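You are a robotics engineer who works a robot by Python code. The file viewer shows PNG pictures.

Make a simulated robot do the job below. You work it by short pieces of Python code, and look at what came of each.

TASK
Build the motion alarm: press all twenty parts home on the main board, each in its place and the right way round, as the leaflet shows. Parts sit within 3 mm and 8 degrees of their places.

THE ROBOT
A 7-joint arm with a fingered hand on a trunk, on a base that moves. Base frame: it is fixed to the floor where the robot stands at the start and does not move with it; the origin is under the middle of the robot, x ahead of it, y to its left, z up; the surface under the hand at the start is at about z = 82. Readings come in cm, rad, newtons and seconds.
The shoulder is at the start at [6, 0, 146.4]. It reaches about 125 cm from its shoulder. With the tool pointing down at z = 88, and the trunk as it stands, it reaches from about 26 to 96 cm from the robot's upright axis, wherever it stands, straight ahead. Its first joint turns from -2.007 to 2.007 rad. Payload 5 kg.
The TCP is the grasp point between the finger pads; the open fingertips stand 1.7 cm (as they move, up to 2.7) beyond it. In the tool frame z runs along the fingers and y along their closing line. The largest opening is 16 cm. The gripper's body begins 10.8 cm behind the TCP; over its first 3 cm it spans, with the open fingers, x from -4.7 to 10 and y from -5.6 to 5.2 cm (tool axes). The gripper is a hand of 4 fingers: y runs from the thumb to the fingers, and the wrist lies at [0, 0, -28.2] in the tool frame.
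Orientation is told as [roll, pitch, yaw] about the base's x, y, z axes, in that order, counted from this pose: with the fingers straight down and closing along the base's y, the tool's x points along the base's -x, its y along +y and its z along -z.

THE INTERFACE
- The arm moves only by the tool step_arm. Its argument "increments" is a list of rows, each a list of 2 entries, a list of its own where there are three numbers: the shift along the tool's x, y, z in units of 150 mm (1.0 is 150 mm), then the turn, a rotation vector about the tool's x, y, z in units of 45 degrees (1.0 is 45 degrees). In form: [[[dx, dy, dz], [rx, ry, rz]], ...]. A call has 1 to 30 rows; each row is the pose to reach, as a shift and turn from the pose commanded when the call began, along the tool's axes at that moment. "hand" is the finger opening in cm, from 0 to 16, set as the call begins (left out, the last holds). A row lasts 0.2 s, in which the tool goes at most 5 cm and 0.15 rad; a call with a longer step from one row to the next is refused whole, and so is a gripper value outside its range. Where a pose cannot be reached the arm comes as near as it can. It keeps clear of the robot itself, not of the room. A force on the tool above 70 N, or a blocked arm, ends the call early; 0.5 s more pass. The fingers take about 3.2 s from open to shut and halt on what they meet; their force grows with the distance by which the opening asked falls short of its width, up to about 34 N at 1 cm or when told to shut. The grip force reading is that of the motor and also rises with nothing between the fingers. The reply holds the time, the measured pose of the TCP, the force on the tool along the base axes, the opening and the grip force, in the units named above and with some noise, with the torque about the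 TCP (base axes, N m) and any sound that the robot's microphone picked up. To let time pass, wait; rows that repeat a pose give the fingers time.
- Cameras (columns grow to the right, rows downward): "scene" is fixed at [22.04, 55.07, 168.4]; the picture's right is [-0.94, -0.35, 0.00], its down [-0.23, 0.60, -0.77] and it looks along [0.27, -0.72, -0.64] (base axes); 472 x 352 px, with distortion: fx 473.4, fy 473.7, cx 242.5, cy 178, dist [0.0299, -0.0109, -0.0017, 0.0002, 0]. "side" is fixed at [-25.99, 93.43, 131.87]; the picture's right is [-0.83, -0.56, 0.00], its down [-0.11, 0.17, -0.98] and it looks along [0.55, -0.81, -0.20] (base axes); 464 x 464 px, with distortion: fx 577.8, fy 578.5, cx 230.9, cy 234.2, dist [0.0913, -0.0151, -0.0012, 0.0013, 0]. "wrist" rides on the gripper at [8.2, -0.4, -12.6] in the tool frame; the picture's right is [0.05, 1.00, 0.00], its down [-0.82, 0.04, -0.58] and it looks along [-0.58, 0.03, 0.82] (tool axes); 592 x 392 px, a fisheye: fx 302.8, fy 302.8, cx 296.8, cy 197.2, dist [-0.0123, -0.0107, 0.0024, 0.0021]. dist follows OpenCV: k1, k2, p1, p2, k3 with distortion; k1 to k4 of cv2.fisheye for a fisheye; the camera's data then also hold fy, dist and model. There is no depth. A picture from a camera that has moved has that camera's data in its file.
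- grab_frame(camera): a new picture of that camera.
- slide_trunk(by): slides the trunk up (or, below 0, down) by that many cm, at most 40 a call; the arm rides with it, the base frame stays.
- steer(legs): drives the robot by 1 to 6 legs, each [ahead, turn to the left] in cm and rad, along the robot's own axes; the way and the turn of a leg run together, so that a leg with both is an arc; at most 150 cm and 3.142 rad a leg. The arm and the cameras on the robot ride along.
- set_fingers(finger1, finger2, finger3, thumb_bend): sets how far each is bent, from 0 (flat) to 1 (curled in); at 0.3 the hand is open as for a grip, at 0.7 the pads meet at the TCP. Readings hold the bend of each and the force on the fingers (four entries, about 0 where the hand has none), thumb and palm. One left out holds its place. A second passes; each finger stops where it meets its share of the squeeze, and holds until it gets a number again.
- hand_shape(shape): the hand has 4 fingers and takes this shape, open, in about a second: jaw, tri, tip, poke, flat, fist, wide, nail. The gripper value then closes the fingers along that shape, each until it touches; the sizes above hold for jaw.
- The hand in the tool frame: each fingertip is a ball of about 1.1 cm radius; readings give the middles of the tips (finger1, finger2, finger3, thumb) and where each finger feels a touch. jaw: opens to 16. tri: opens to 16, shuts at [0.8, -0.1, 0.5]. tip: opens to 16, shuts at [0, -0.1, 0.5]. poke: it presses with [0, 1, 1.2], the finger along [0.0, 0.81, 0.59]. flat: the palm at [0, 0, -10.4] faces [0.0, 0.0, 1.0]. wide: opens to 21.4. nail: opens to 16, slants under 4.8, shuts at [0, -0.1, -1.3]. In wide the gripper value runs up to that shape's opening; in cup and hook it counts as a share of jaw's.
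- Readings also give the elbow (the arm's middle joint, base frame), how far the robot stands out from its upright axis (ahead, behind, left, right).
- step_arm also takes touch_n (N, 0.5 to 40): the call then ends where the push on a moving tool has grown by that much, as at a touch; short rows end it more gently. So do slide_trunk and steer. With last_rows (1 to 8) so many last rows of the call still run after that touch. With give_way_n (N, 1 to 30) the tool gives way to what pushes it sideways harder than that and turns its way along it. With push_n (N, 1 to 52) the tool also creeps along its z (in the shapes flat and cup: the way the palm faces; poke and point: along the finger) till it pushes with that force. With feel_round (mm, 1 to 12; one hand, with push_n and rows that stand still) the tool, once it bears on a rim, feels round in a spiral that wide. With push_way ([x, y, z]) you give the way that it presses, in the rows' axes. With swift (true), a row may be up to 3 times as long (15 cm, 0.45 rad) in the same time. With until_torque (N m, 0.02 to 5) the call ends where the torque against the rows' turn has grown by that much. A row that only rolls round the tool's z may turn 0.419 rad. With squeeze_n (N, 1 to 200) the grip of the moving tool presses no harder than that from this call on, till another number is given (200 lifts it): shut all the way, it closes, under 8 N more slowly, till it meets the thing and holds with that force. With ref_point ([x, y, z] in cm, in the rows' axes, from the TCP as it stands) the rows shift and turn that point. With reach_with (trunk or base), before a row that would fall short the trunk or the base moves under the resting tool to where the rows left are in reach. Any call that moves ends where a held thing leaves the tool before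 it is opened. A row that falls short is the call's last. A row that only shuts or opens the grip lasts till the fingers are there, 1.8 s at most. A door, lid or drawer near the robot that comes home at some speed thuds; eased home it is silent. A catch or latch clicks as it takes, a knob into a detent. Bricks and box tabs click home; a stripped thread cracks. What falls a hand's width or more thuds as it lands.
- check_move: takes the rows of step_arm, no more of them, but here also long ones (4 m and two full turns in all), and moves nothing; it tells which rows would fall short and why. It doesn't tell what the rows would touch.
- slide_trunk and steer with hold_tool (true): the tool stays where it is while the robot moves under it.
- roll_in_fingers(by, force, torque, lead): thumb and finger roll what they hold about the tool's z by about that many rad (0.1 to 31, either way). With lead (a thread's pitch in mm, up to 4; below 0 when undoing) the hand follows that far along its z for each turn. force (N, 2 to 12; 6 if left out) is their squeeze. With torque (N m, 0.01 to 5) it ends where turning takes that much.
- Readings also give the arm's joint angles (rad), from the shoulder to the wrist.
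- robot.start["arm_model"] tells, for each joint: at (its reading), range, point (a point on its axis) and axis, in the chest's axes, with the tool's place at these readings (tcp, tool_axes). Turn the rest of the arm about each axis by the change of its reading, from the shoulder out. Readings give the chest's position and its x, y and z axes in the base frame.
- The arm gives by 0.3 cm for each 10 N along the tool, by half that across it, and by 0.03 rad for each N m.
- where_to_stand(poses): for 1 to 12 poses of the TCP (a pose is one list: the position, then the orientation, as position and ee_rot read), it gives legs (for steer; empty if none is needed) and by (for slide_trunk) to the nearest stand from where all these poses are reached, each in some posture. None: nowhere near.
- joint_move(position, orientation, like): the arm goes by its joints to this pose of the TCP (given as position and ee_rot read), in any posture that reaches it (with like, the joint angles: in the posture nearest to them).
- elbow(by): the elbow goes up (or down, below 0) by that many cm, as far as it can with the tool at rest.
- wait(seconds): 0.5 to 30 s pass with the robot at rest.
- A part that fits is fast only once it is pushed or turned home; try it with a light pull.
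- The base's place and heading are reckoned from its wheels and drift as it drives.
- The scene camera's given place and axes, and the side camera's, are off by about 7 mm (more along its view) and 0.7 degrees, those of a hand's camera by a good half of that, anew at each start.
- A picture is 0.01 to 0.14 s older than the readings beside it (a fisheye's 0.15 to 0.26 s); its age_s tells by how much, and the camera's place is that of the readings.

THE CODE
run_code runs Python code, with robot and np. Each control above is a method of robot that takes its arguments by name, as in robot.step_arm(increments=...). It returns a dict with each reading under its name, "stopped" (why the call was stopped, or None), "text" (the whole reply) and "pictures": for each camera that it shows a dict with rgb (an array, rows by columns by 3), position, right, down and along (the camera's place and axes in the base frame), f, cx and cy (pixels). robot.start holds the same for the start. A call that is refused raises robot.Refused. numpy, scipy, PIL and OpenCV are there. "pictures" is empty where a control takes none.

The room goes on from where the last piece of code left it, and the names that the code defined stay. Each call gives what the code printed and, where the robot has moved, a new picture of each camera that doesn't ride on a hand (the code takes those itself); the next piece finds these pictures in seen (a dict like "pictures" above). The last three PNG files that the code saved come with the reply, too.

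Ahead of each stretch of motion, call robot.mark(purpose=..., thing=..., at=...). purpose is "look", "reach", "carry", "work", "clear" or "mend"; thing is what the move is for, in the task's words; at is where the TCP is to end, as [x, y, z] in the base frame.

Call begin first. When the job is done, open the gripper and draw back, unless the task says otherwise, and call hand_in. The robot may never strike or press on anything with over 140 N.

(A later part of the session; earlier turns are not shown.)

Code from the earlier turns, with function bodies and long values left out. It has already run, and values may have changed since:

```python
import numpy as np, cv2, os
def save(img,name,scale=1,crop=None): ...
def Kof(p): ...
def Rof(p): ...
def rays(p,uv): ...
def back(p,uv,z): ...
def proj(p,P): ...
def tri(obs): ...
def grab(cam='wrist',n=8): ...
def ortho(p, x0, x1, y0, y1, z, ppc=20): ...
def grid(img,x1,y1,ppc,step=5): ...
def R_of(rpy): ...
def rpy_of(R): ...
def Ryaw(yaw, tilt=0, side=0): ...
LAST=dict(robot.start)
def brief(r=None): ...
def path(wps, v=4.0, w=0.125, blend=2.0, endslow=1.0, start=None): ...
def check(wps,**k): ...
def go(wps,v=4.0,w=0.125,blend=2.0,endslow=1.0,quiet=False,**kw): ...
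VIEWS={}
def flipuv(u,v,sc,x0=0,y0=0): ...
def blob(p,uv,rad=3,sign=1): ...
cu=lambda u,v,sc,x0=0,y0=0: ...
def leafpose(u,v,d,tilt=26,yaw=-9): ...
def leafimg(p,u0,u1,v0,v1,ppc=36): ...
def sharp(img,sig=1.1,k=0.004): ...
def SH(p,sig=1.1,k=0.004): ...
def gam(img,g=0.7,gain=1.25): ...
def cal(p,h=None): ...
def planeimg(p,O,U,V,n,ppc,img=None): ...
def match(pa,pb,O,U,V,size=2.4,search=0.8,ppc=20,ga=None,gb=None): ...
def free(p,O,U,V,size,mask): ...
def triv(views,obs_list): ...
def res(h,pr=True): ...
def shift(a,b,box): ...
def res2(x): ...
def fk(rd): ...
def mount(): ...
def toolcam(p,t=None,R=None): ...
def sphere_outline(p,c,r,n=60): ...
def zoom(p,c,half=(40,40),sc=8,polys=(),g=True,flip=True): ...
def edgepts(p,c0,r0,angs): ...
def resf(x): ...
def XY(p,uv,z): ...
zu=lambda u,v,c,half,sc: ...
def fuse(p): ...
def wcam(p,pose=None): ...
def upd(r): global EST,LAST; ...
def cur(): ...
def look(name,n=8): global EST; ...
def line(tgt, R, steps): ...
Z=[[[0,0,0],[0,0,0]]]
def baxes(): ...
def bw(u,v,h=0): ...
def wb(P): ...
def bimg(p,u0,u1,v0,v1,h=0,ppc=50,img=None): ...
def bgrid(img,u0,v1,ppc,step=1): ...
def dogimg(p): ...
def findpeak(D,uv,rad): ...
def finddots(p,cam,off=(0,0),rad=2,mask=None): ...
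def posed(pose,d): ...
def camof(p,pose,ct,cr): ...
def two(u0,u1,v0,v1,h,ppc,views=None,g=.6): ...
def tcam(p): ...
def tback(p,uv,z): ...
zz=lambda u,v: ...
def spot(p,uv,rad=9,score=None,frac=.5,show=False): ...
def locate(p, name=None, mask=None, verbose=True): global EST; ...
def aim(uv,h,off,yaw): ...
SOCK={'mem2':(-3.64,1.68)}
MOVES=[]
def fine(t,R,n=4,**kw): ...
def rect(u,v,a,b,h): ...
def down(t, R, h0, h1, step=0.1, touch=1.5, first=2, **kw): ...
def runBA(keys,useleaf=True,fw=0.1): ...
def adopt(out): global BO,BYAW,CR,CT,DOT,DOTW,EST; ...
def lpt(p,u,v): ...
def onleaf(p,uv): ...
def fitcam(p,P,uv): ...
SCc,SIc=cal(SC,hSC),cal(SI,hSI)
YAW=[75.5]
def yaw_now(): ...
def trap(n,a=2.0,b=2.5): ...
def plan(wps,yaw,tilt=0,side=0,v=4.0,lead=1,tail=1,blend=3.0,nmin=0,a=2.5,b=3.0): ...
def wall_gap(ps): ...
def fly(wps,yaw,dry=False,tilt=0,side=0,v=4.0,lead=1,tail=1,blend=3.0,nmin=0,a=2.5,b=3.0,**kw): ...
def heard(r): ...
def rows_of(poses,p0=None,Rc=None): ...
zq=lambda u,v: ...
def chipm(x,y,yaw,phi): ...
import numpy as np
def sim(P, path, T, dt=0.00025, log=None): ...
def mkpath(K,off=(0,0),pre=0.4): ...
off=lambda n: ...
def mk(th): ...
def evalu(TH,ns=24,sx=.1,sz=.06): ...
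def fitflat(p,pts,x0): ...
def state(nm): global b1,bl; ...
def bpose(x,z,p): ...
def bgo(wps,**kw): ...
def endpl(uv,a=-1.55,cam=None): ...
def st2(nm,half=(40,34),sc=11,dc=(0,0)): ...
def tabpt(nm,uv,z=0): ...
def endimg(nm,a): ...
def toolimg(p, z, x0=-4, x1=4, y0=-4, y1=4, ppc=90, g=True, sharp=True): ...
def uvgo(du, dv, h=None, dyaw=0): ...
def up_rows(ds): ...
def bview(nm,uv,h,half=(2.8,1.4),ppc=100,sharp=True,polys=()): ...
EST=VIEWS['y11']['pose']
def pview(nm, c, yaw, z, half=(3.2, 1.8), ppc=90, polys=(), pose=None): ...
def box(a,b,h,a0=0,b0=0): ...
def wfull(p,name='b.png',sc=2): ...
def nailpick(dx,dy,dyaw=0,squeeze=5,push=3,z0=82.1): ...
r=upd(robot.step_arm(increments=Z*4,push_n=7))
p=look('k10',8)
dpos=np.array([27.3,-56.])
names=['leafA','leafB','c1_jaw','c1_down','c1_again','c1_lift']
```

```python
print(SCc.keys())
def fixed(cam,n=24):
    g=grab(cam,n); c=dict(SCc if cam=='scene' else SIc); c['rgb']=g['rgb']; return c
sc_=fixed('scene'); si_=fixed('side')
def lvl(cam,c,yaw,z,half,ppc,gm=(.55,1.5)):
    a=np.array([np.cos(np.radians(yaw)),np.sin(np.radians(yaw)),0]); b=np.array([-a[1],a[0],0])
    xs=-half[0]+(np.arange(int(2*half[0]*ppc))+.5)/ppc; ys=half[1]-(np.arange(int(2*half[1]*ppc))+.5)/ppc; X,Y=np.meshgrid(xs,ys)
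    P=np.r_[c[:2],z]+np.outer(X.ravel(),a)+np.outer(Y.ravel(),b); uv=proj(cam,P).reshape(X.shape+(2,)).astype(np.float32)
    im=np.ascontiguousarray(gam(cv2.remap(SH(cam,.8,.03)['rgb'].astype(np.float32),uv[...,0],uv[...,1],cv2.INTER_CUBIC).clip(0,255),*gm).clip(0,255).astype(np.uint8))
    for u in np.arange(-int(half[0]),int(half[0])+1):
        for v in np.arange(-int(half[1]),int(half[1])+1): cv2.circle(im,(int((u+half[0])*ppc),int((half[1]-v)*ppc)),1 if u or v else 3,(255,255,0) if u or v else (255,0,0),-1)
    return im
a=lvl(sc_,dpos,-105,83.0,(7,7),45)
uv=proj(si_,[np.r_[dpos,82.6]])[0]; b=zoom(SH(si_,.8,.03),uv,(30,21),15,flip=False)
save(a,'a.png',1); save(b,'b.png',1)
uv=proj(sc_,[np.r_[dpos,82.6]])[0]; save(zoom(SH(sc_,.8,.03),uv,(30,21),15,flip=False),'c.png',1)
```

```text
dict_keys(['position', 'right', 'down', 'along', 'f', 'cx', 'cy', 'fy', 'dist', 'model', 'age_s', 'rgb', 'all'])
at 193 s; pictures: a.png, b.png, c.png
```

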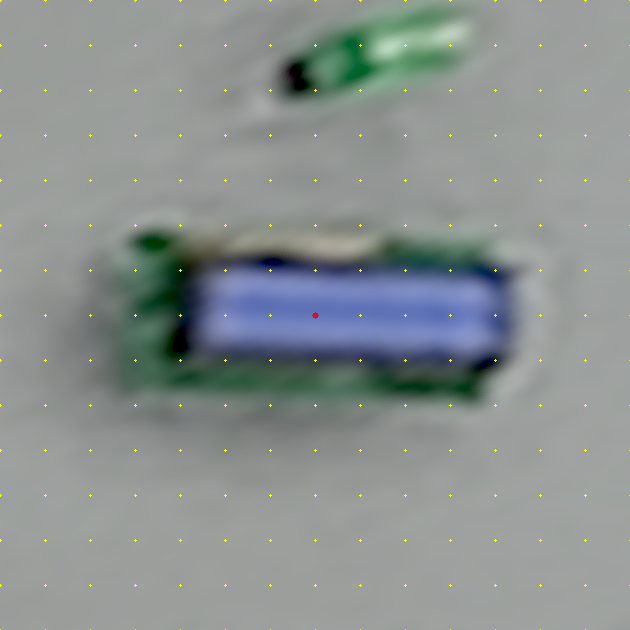

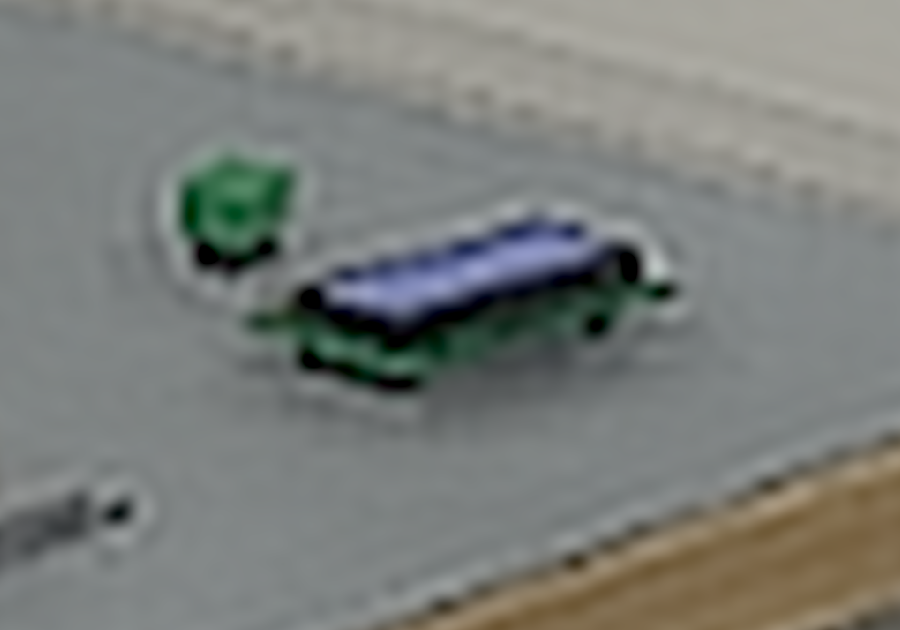

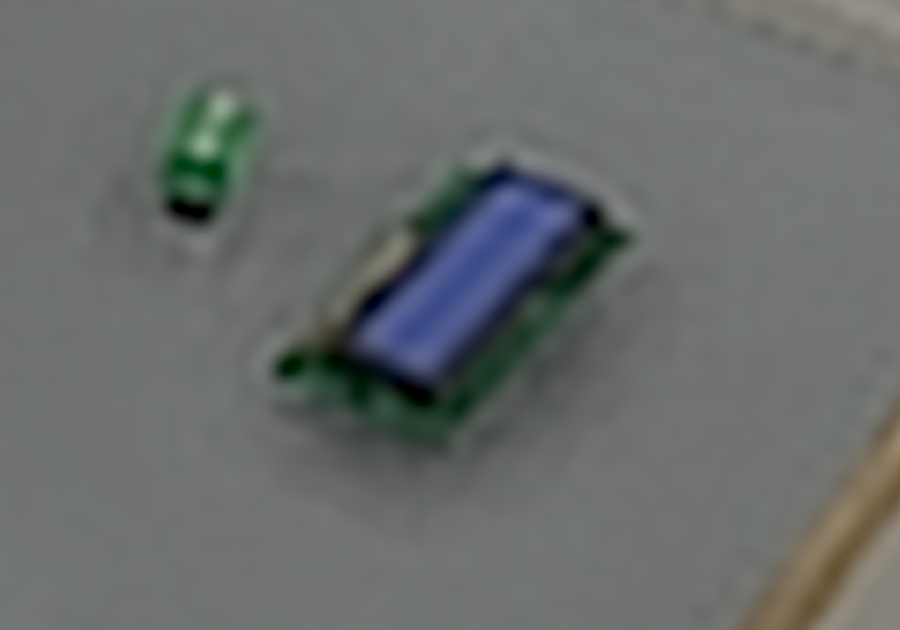

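```python
def fly(wps,yaw,dry=False,tilt=0,side=0,v=4.0,lead=1,tail=1,blend=3.0,nmin=0,a=2.5,b=3.0,pre=(),mingap=1.0,**kw):
    YAW[0]=yaw_now()
    ps=plan(wps,yaw,tilt,side,v,lead,tail,blend,nmin,a,b); p0=cur()
    if len(pre):
        ps=[(p0[0]+[0,0,d],p0[1]) for d in pre]+[(x+[0,0,max(0,p0[0][2]+pre[-1]-x[2])*(i<3)],R_) for i,(x,R_) in enumerate(ps)]
    gaps=wall_gap(ps)
    ck=robot.check_move(increments=rows_of([ps[i] for i in np.unique(np.linspace(0,len(ps)-1,min(30,len(ps))).round().astype(int))]))['text']
    print(len(ps),'rows; gaps back wall, side wall, leaflet',gaps,'|',ck.split('\n')[0])
    if dry: return ps
    if 'every row is in reach' not in ck: raise Exception(ck)
    if gaps.min()<mingap: raise Exception('gap')
    base=cur(); j0=LAST['joint angles']; tgt=ps[-1]
    while ps:
        ch,ps=ps[:30],ps[30:]
        r=upd(robot.step_arm(increments=rows_of(ch,*base),**kw)); base=ch[-1]; heard(r)
        if r['stopped']: break
    YAW[0]=yaw if not r['stopped'] else YAW[0]; MOVES.append((p0[0],p0[1],tgt[0],tgt[1],j0,r['joint angles'])); brief(); return r
def dirv(deg): return np.array([np.cos(np.radians(deg)),np.sin(np.radians(deg)),0])
dc=np.r_[dpos,0]+0.3*dirv(-105)+0.1*dirv(-15); yk=-107.; R=Ryaw(yk)
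tpre=dc+[0,0,85.6]-R@np.array([-1.5,-0.2,0]); print(tpre)
p0=cur()[0]
robot.mark(purpose='reach',thing='display',at=[float(tpre[0]),float(tpre[1]),82.2])
wps=[p0+[0,0,4.2],np.array([38.,-29.,88.8]),np.r_[tpre[:2],88.6],tpre]
fly(wps,yk,blend=2.5,pre=(0.12,0.2),hand=4.6)
p=look('d0',8); print(LAST['joint angles'],LAST['fingertips'])
save(toolimg(p,EST[0][2]-82.65,-7,4,-4,8.5,75),'a.png',1); wfull(p)
```

```text
[ 27.94876538 -54.93967686  85.6       ]
19 rows; gaps back wall, side wall, leaflet [20.6  8.7  3. ] | every row is in reach
>>> heard: pop
t 197.4 pos [28.11, -55.04, 85.64] rpy [  -0.5    0.  -106.7] F [0.0, 0.0, -0.8] T [-0.03, 0.02, 0.0] w 4.7 g 0.0 stop None
[1.079, 1.246, -0.124, 1.759, 0.672, 0.18, -1.491] [[3.05, 12.39, -1.5], [-0.04, 3.25, -1.19], [-3.03, 12.42, -1.52], [0.01, -3.71, -1.42]]
at 197 s; pictures: scene, side, a.png, b.png
```

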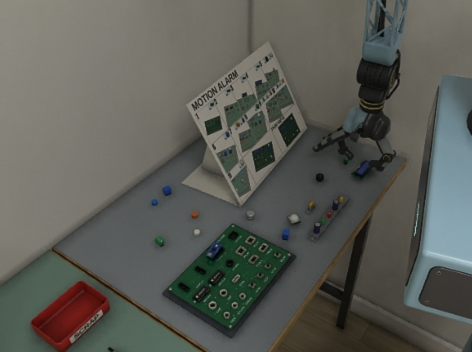

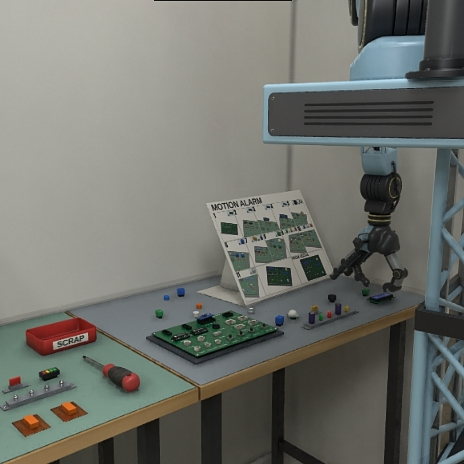

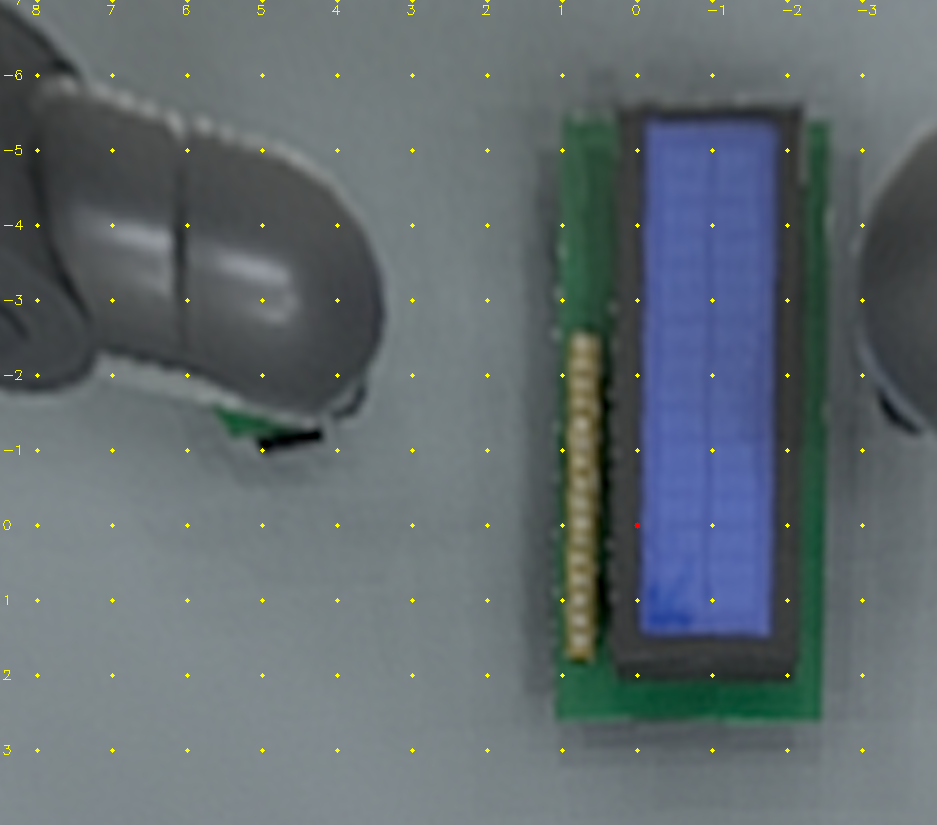

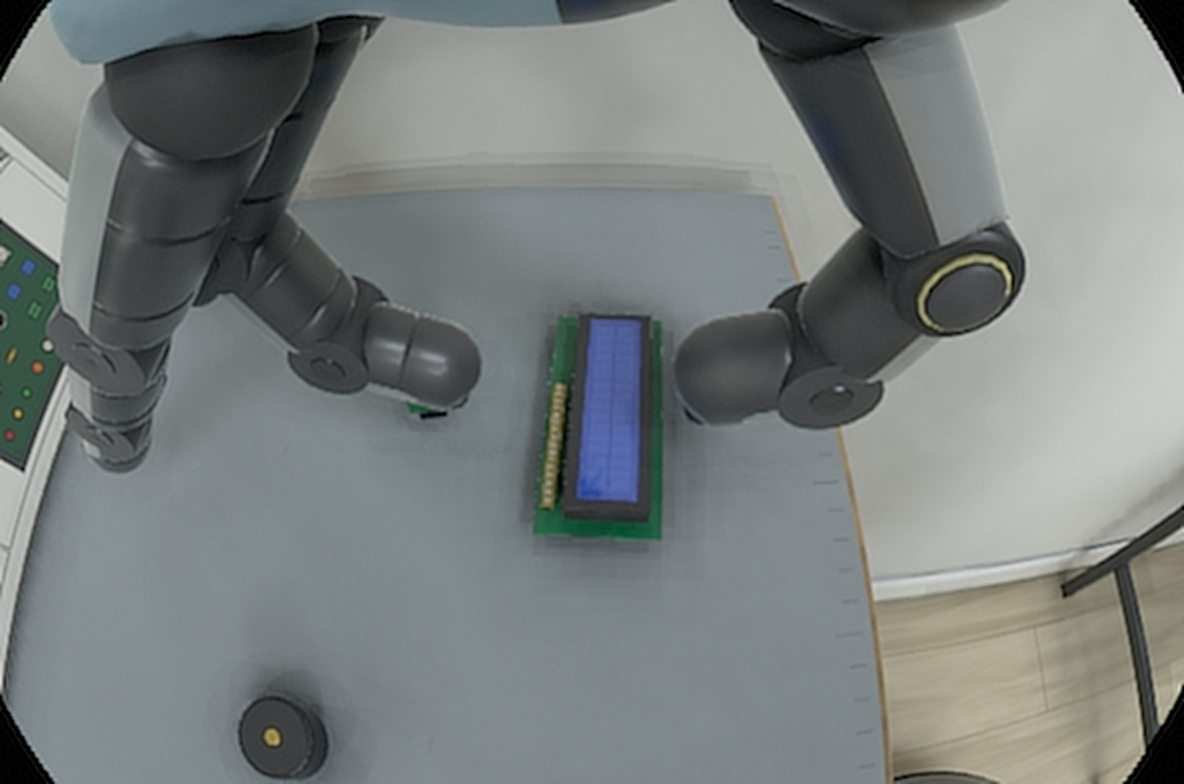

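```python
sc_=fixed('scene'); si_=fixed('side')
cw=bw(2.05,5.97,0.77).reshape(3); ims=[]
pl=[rect(2.05,5.97,4.56,1.95,0.77)]
for c in (sc_,si_):
    uv=proj(c,[cw])[0]; ims.append(zoom(SH(c,.8,.03),uv,(20,16),15,polys=[proj(c,x) for x in pl],flip=False))
save(np.hstack(ims),'a.png',1)
print(LAST['text'].split('\n')[-2:])
```

```text
['chest axes: [[1.0, 0.0, 0.0001], [0.0, 1.0, 0.0003], [-0.0001, -0.0003, 1.0]]', 'heard: pop']
at 197 s; pictures: a.png
```

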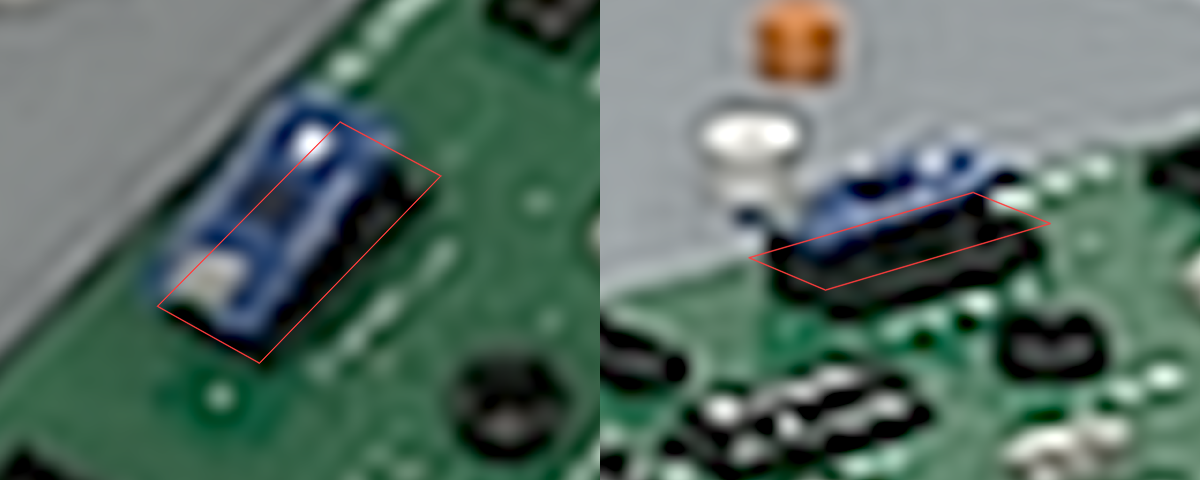

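```python
t=EST[0]+EST[1]@np.array([0.28,-0.53,0]); R=Ryaw(yaw_now()-0.8)
p0=cur()[0]
r=upd(robot.step_arm(increments=rows_of([(np.r_[(p0[:2]*(1-f)+t[:2]*f),z],R) for f,z in ((.6,85.2),(1,84.3),(1,83.3),(1,82.6),(1,82.3),(1,82.2))]))); brief(); print(r['finger forces'],r.get('touch'))
p=look('d1',8)
save(toolimg(p,EST[0][2]-82.65,-7,4,-4,8.5,75),'a.png',1)
```

```text
t 198.9 pos [27.88, -54.58, 82.1] rpy [   0.     0.2 -107.7] F [0.2, 0.0, 0.6] T [-0.02, 0.01, 0.04] w 4.7 g 0.0 stop None
[0.0, 0.1, 0.0, 0.0, 0.0, 0.0] None
at 199 s; pictures: scene, side, a.png
```

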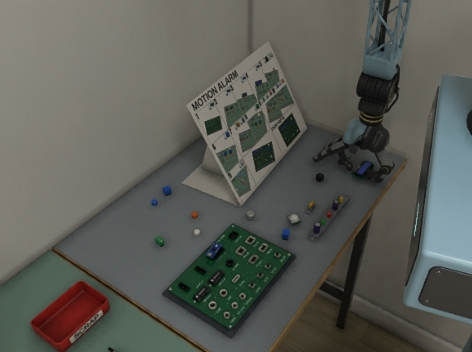

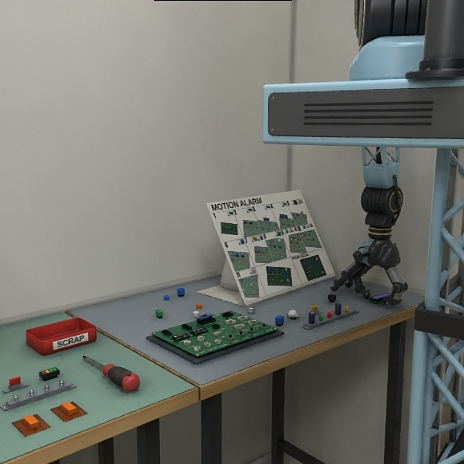

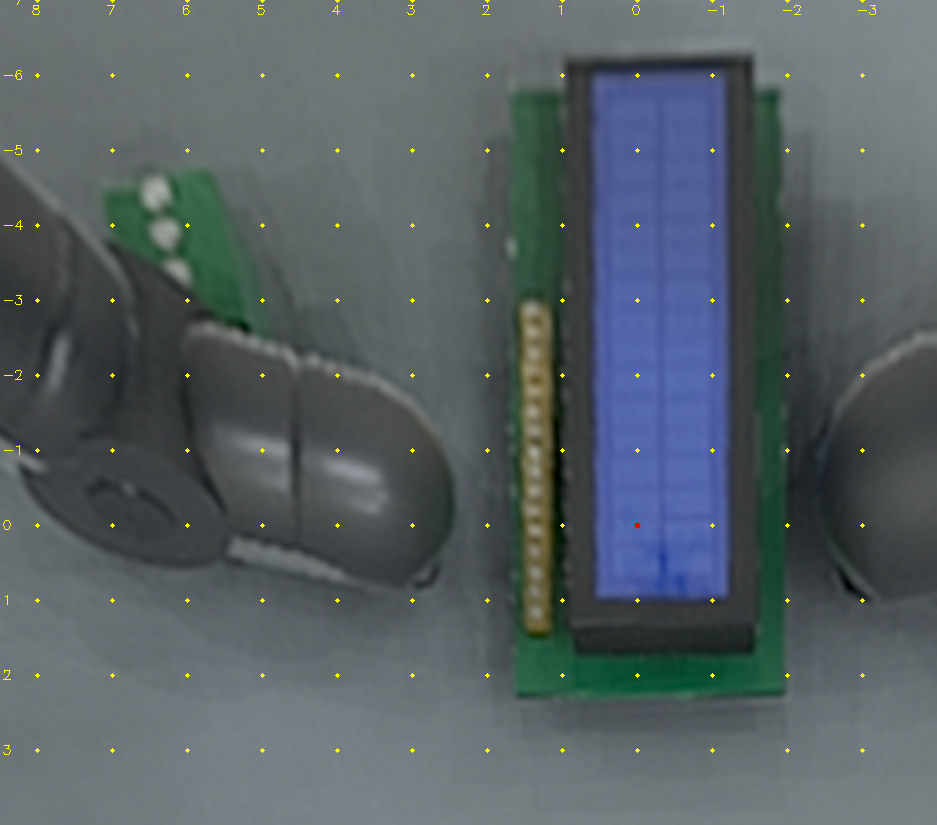

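```python
rz=np.radians(-0.3)/(np.pi/4)
row=[[[0,0.07/15,-0.07/15],[0,0,rz]]]
r=upd(robot.step_arm(increments=row*9,hand=0,squeeze_n=6)); brief(); print(r['fingertips'],r['finger forces'],r.get('touch'))
p=look('d2',8); zD=EST[0][2]-82.68; a=toolimg(p,zD,-7,3.5,-3,3,75)
tm,Rm=aim(SOCK['disp'],0.5,(-1.8,-0.2),-104.44)
robot.mark(purpose='carry',thing='display',at=[float(x) for x in tm])
r=upd(robot.step_arm(increments=up_rows((0.15,0.4,0.7,0.9,1.0)))); brief(); print(r['fingertips'],r['finger forces'],r.get('touch'))
p=look('d3',8); save(np.hstack([a,toolimg(p,zD,-7,3.5,-3,3,75)]),'a.png',1); print(zD)
```

```text
t 201.2 pos [28.0, -54.77, 82.46] rpy [   0.8   -0.2 -107. ] F [0.2, 0.6, 7.3] T [-0.12, -0.41, 0.02] w 2.5 g 4.7 stop None
[[3.02, 11.08, -0.34], [-0.01, 2.12, -1.2], [-2.99, 10.97, -0.27], [0.03, -2.72, -1.42]] [2.1, 4.8, 2.1, 0.0, 4.5, 0.0] [[2.96, 10.86, 0.65], [0.01, 1.64, -0.41], [-2.99, 10.89, 0.68], [-0.04, -2.04, -0.37]]
t 202.4 pos [27.81, -54.69, 83.15] rpy [ 2.000e-01 -1.000e-01 -1.071e+02] F [-0.8, 0.7, 0.2] T [0.01, -0.02, -0.02] w 2.38 g 5.2 stop None
[[3.02, 10.28, 0.0], [-0.01, 2.12, -1.2], [-2.93, 10.38, 0.04], [0.03, -2.72, -1.42]] [0.0, 5.4, 0.0, 0.1, 6.1, 0.0] [None, [-0.01, 1.54, -0.42], None, [-0.14, -2.03, -0.3]]
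-0.22783367619310013
at 202 s; pictures: scene, side, a.png
```

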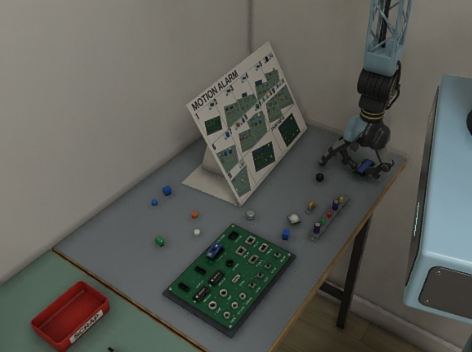

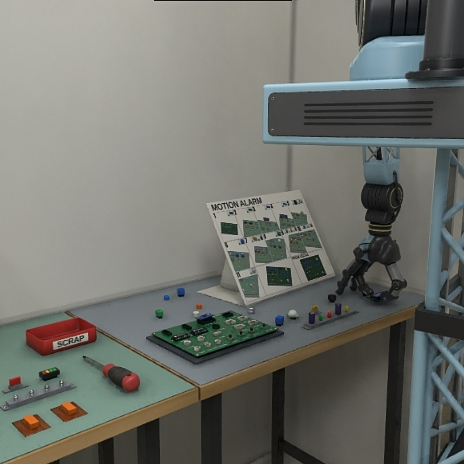

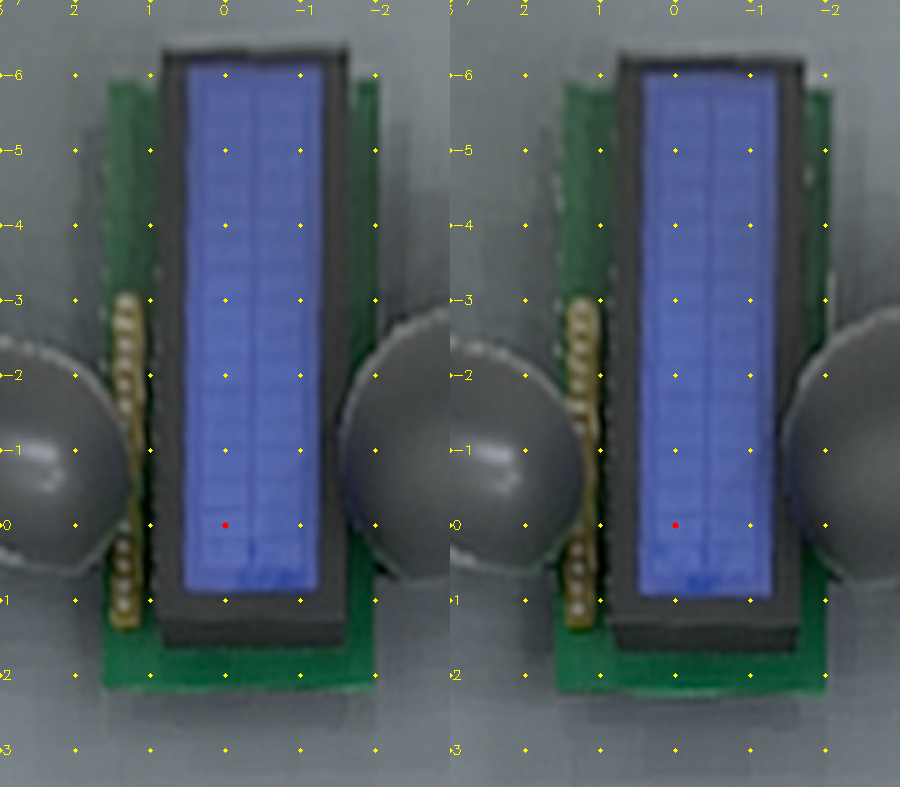

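```python
S_=(-6.78,5.82)
save(np.vstack([np.hstack([bview(a,S_,h,(3.8,1.7),80) for h in (0,.5)]) for a in('board1','x3','c1_over','y4')]),'a.png',1)
```

```text
at 202 s; pictures: a.png
```

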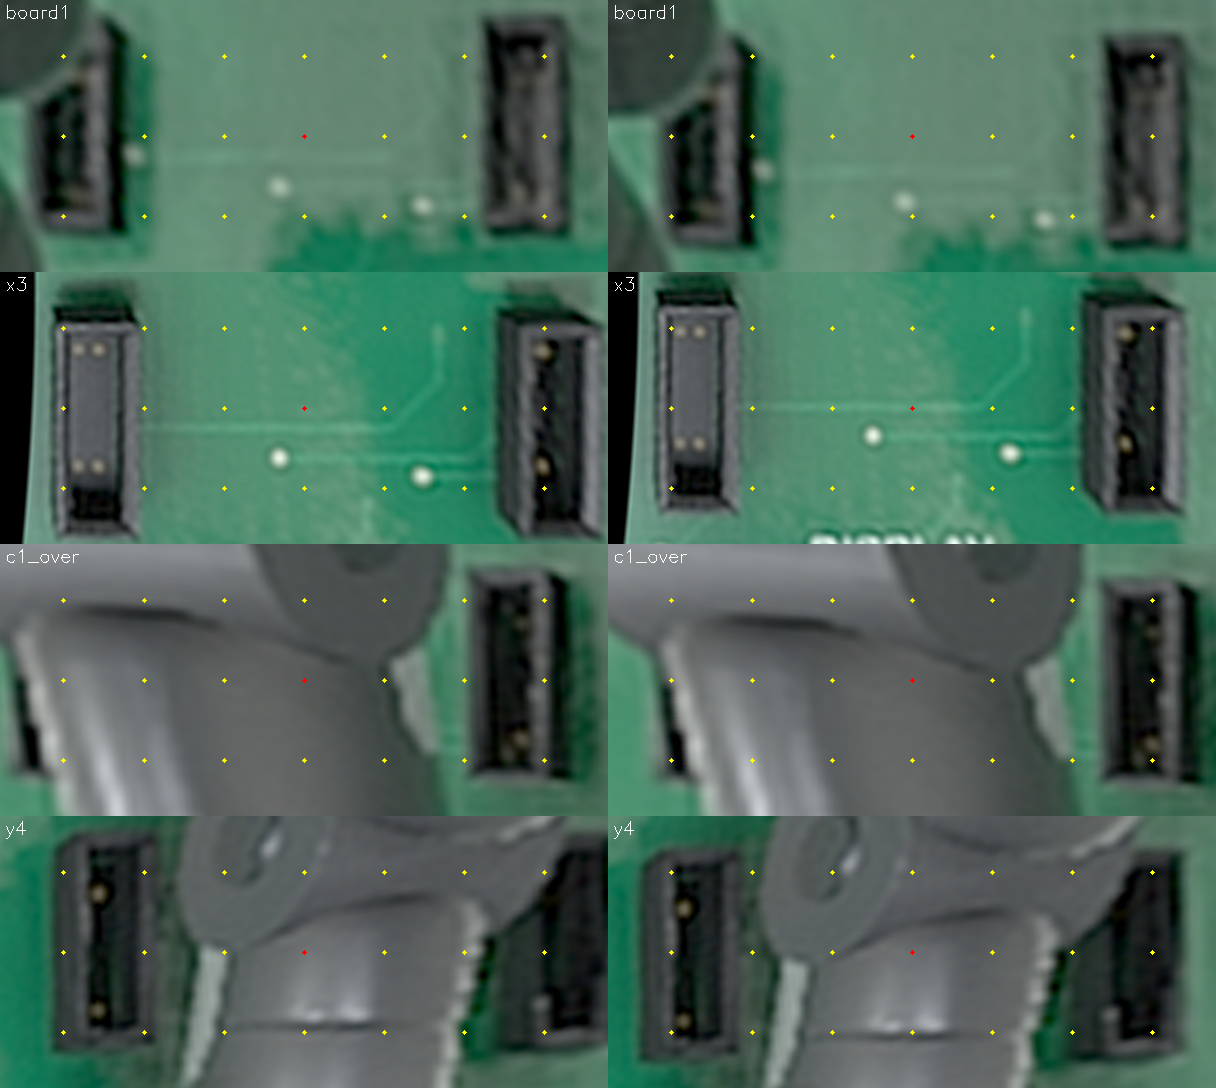

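```python
SOCK['disp']=(-6.68,5.83)
tm,Rm=aim(SOCK['disp'],1.45,(-1.66,-0.26),-103.75); p0=cur()[0]
robot.mark(purpose='carry',thing='display',at=[float(x) for x in tm])
fly([np.r_[p0[:2]+[0.2,0.6],88.3],np.array([37.5,-29.,88.6]),np.r_[tm[:2]+[-0.5,-0.8],87.6],tm],-103.75,blend=2.2,v=3.6)
r=LAST; print(r['fingertips'],r['finger forces'],r.get('touch'))
p=look('d4',8); locate(p,'d4'); print('target',wb(tm).round(2)); save(np.hstack([toolimg(VIEWS['d3'],-0.45,-7,3.5,-3,3,75),toolimg(p,-0.45,-7,3.5,-3,3,75)]),'a.png',1); wfull(p)
```

```text
21 rows; gaps back wall, side wall, leaflet [20.6  9.   4.2] | every row is in reach
t 207.0 pos [56.43, -1.57, 85.14] rpy [ 1.000e-01  0.000e+00 -1.038e+02] F [-1.2, -0.1, -1.5] T [-0.01, -0.05, 0.01] w 2.33 g 4.9 stop None
[[3.02, 10.28, 0.0], [0.04, 2.05, -1.27], [-2.93, 10.38, 0.04], [0.03, -2.72, -1.42]] [0.1, 6.5, 0.0, 0.0, 6.6, 0.1] [None, [-0.01, 1.63, -0.39], None, [-0.16, -1.99, -0.29]]
located with 17 dots, err 0.14 shift [-0.02  0.09  0.08] [ 0.0024 -0.0001  0.0007] tcp uvh [-8.47  6.07  1.45] rpy [   0.11    0.22 -103.66]
target [-8.34  6.07  1.45]
at 207 s; pictures: scene, side, a.png, b.png
```

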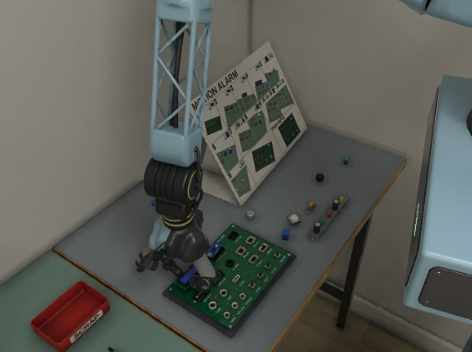

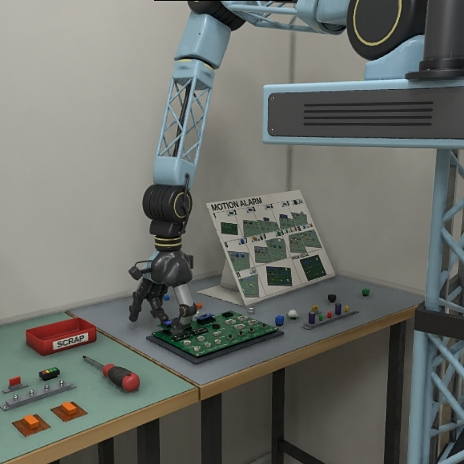

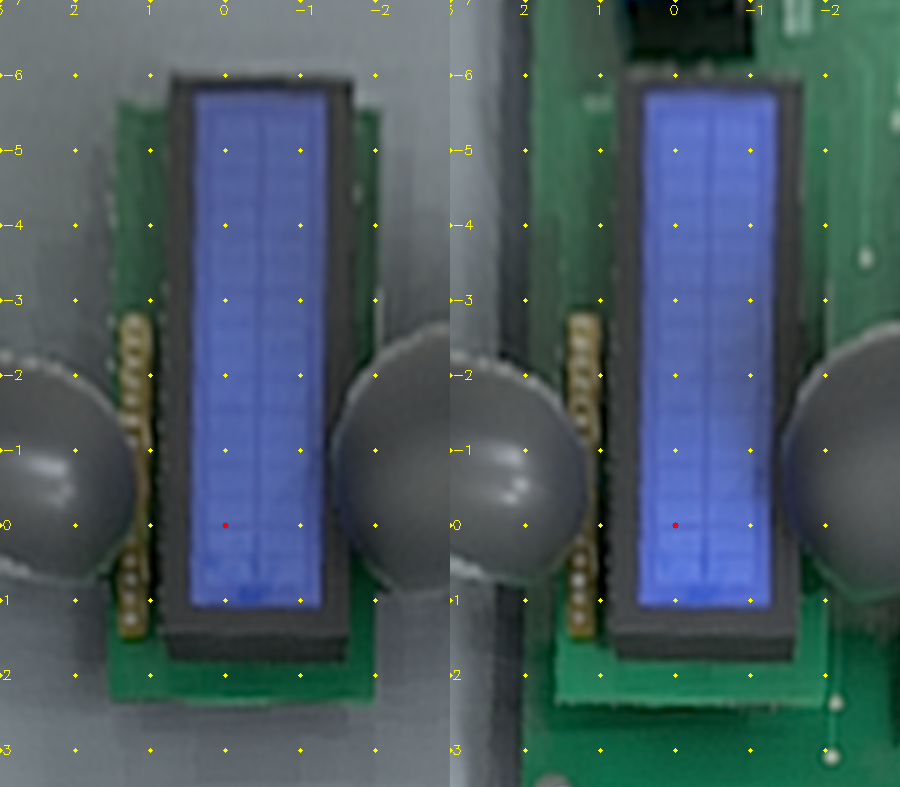

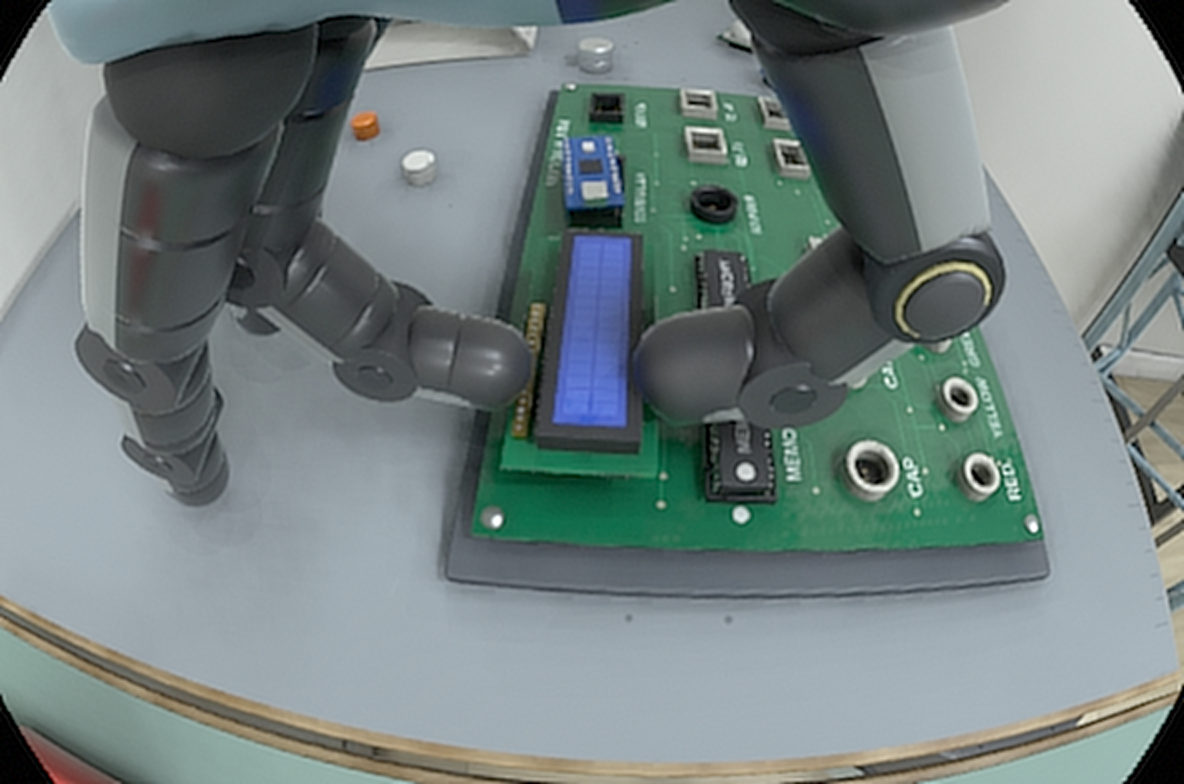

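```python
robot.mark(purpose='work',thing='display',at=[float(x) for x in bw(-8.34,6.07,0.5).reshape(3)])
t=uvgo(0.11,0.0); R=Ryaw(-103.75)
r=down(t,R,t[2]-0.3,t[2]-1.05,step=0.09,touch=1.5,first=2); heard(r)
p=look('d5',8); locate(p,'d5'); save(np.hstack([toolimg(VIEWS['d4'],-0.45,-7,3.5,-3,3,75),toolimg(p,-0.45,-7,3.5,-3,3,75)]),'a.png',1)
```

```text
t 209.4 pos [56.47, -1.71, 84.52] rpy [  -0.2   -0.2 -103.6] F [-0.4, 0.4, 0.5] T [-0.03, 0.0, -0.04] w 2.33 g 5.1 stop stopped in row 10: the force on the tool changed by as much as was asked; the commanded pose now lies on the row's line, as far along as the tool got
[0.1, 6.9, 0.0, 0.0, 7.7, 0.0] [None, [0.05, 1.47, -0.31], None, [0.18, -1.97, -0.27]] ["joints allow a turn about the tool's z of: [4.712, -5.061]", 'trunk travel left (down, up): [-82.3, 16.7]', "stopped in row 10: the force on the tool changed by as much as was asked; the commanded pose now lies on the row's line, as far along as the tool got"]
located with 16 dots, err 0.12 shift [-0.16  0.01  0.05] [ 0.001   0.0001 -0.0008] tcp uvh [-8.27  6.08  0.75] rpy [-2.5000e-01 -7.0000e-02 -1.0372e+02]
at 209 s; pictures: scene, side, a.png
```

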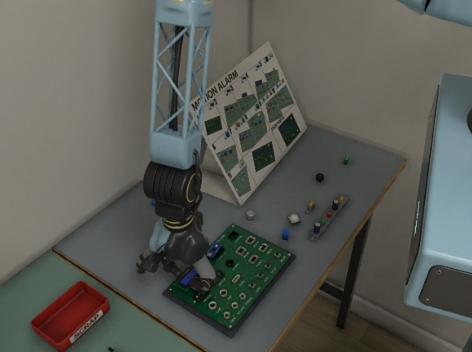

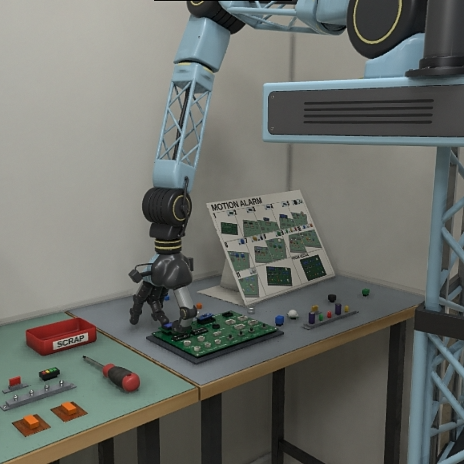

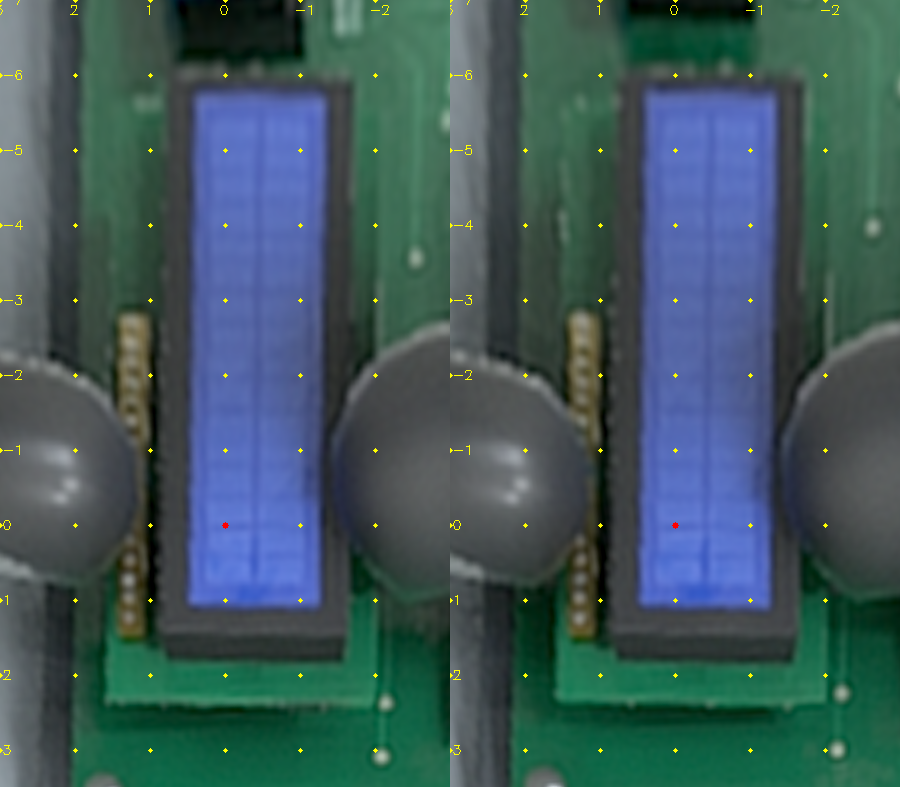

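```python
r=upd(robot.step_arm(increments=[[[x/15,0,z/15],[0,0,0]] for x,z in ((0.03,0.08),(0.08,0.15),(0.12,0.22),(0.12,0.27))])); brief(); heard(r); print(r['finger forces'],r.get('touch'))
p=look('d6',8); locate(p,'d6'); save(np.hstack([toolimg(VIEWS['d5'],-0.45,-7,3.5,-3,3,75),toolimg(p,-0.45,-7,3.5,-3,3,75)]),'a.png',1)
```

```text
t 210.3 pos [56.57, -1.61, 84.22] rpy [  -0.2   -0.2 -103.6] F [-1.0, -1.3, 1.0] T [0.04, -0.02, -0.03] w 2.34 g 4.9 stop None
[0.0, 8.0, 0.0, 0.1, 8.9, 0.1] [None, [-0.02, 1.48, -0.23], None, [0.0, -2.13, -0.31]]
located with 17 dots, err 0.15 shift [-0.16 -0.07  0.17] [ 0.0022  0.0004 -0.0007] tcp uvh [-8.29  6.07  0.62] rpy [-2.9000e-01 -7.0000e-02 -1.0373e+02]
at 210 s; pictures: scene, side, a.png
```

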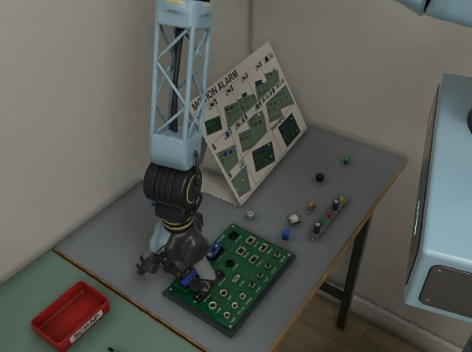

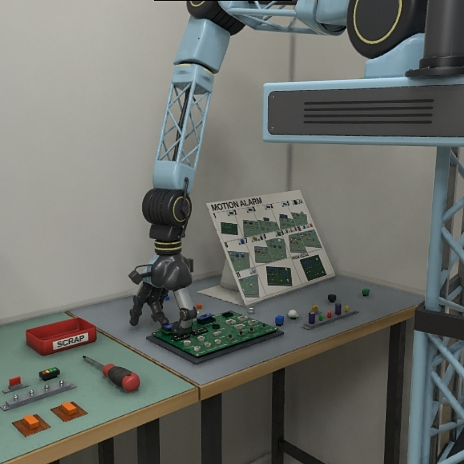

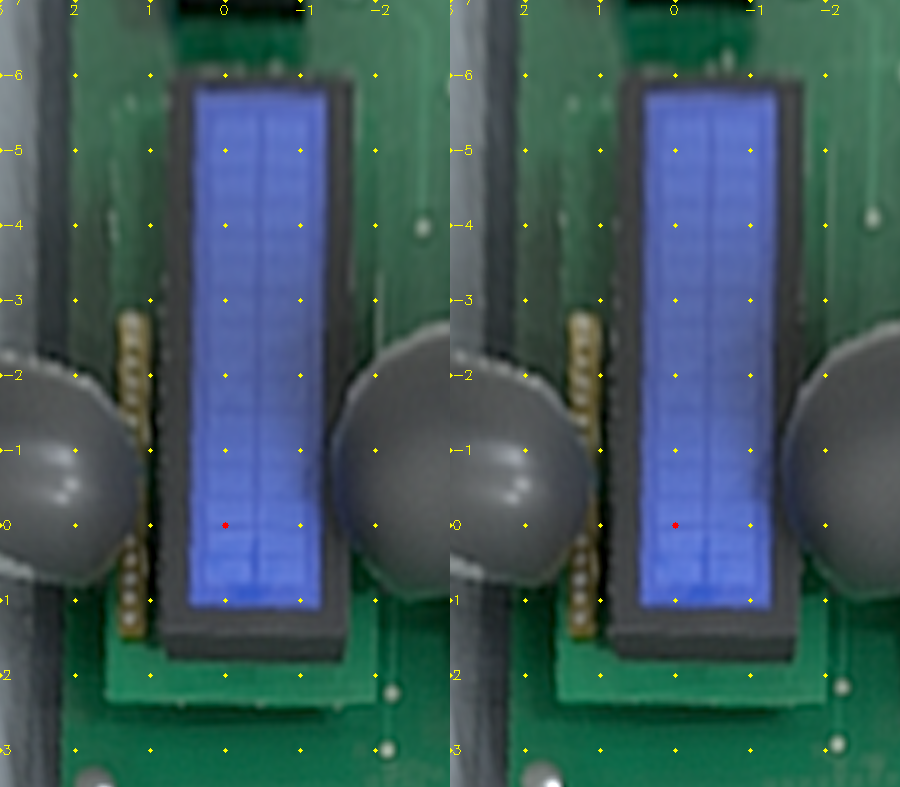

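```python
robot.mark(purpose='clear',thing='display',at=[float(x) for x in cur()[0]+[0,0,2.5]])
r=upd(robot.step_arm(increments=[[[-0.05/15,0,-d/15],[0,0,0]] for d in (0.1,0.15,0.15,0.15)],hand=3.6,squeeze_n=20)); brief(); heard(r); print(r['fingertips'],r['finger forces'],r.get('touch'))
p=look('d7',8); locate(p,'d7'); save(np.hstack([toolimg(VIEWS['d6'],-0.45,-7,3.5,-3,3,75),toolimg(p,-0.45,-7,3.5,-3,3,75)]),'a.png',1)
S_=(2.05,5.97); save(np.hstack([bview(n,S_,1.27,(3.4,2.2),90,polys=[[(-2.28,-.98),(2.28,-.98),(2.28,.98),(-2.28,.98),(-2.28,-.98)]]) for n in('d4','d7')]),'b.png',1)
```

```text
t 211.6 pos [56.5, -1.69, 84.41] rpy [-2.000e-01 -1.000e-01 -1.036e+02] F [0.9, 0.5, -0.2] T [-0.01, 0.04, 0.03] w 3.57 g 0.0 stop None
[[2.97, 11.79, -0.88], [0.0, 2.98, -1.2], [-3.02, 11.91, -1.06], [-0.04, -3.14, -1.38]] [0.1, 0.2, 0.1, 0.0, 0.0, 0.0] None
located with 17 dots, err 0.16 shift [-0.13 -0.    0.02] [0.0027 0.0004 0.0003] tcp uvh [-8.33  6.08  0.66] rpy [-3.3000e-01  2.0000e-02 -1.0371e+02]
at 212 s; pictures: scene, side, a.png, b.png
```

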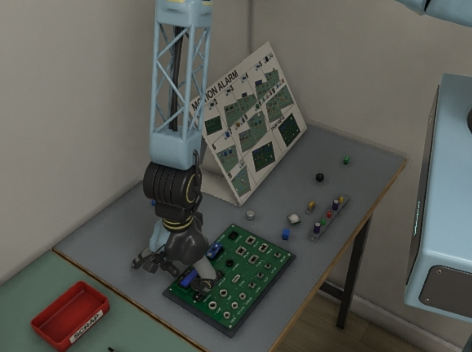

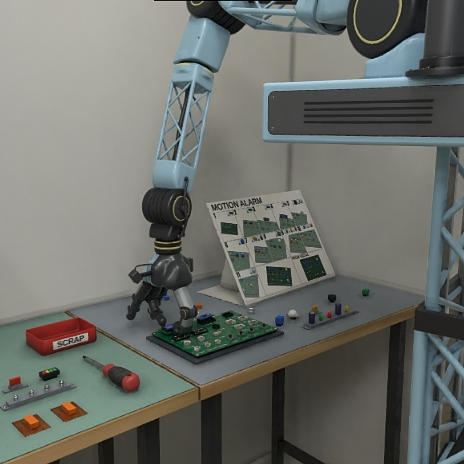

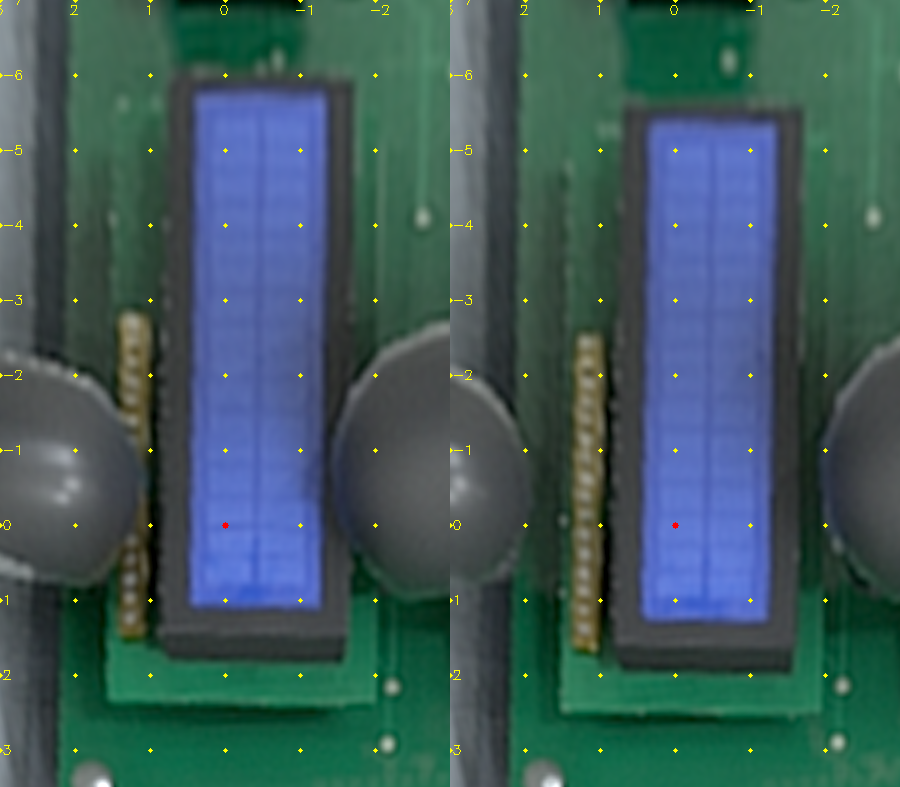

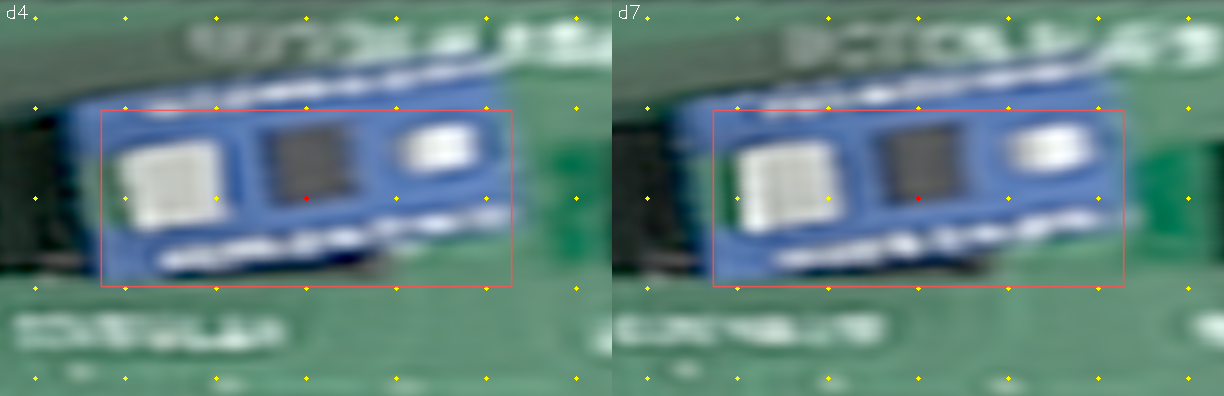

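```python
yk=-104.44+7.5
tm,Rm=aim((2.0,6.33),1.9,(0,-0.2),yk); p0=cur()[0]
robot.mark(purpose='mend',thing='controller (popped out)',at=[float(x) for x in tm-[0,0,1]])
fly([p0+[0,0,2.3],np.r_[tm[:2],p0[2]+2.2],tm],yk,blend=1.5,lead=2)
p=look('m0',8); locate(p,'m0'); save(toolimg(p,wb(EST[0])[2]-1.27,-3.5,3.5,-3,3),'a.png',1)
```

```text
6 rows; gaps back wall, side wall, leaflet [20.  56.7 99. ] | every row is in reach
t 213.2 pos [54.41, -11.79, 85.6] rpy [  0.2  -0.2 -97.3] F [0.1, -0.5, 0.8] T [0.0, 0.0, -0.01] w 3.7 g 0.1 stop None
located with 25 dots, err 0.11 shift [-0.1   0.07  0.24] [-0.0003 -0.0018  0.0009] tcp uvh [1.91 6.57 2.03] rpy [  0.3   -0.22 -97.33]
at 213 s; pictures: scene, side, a.png
```

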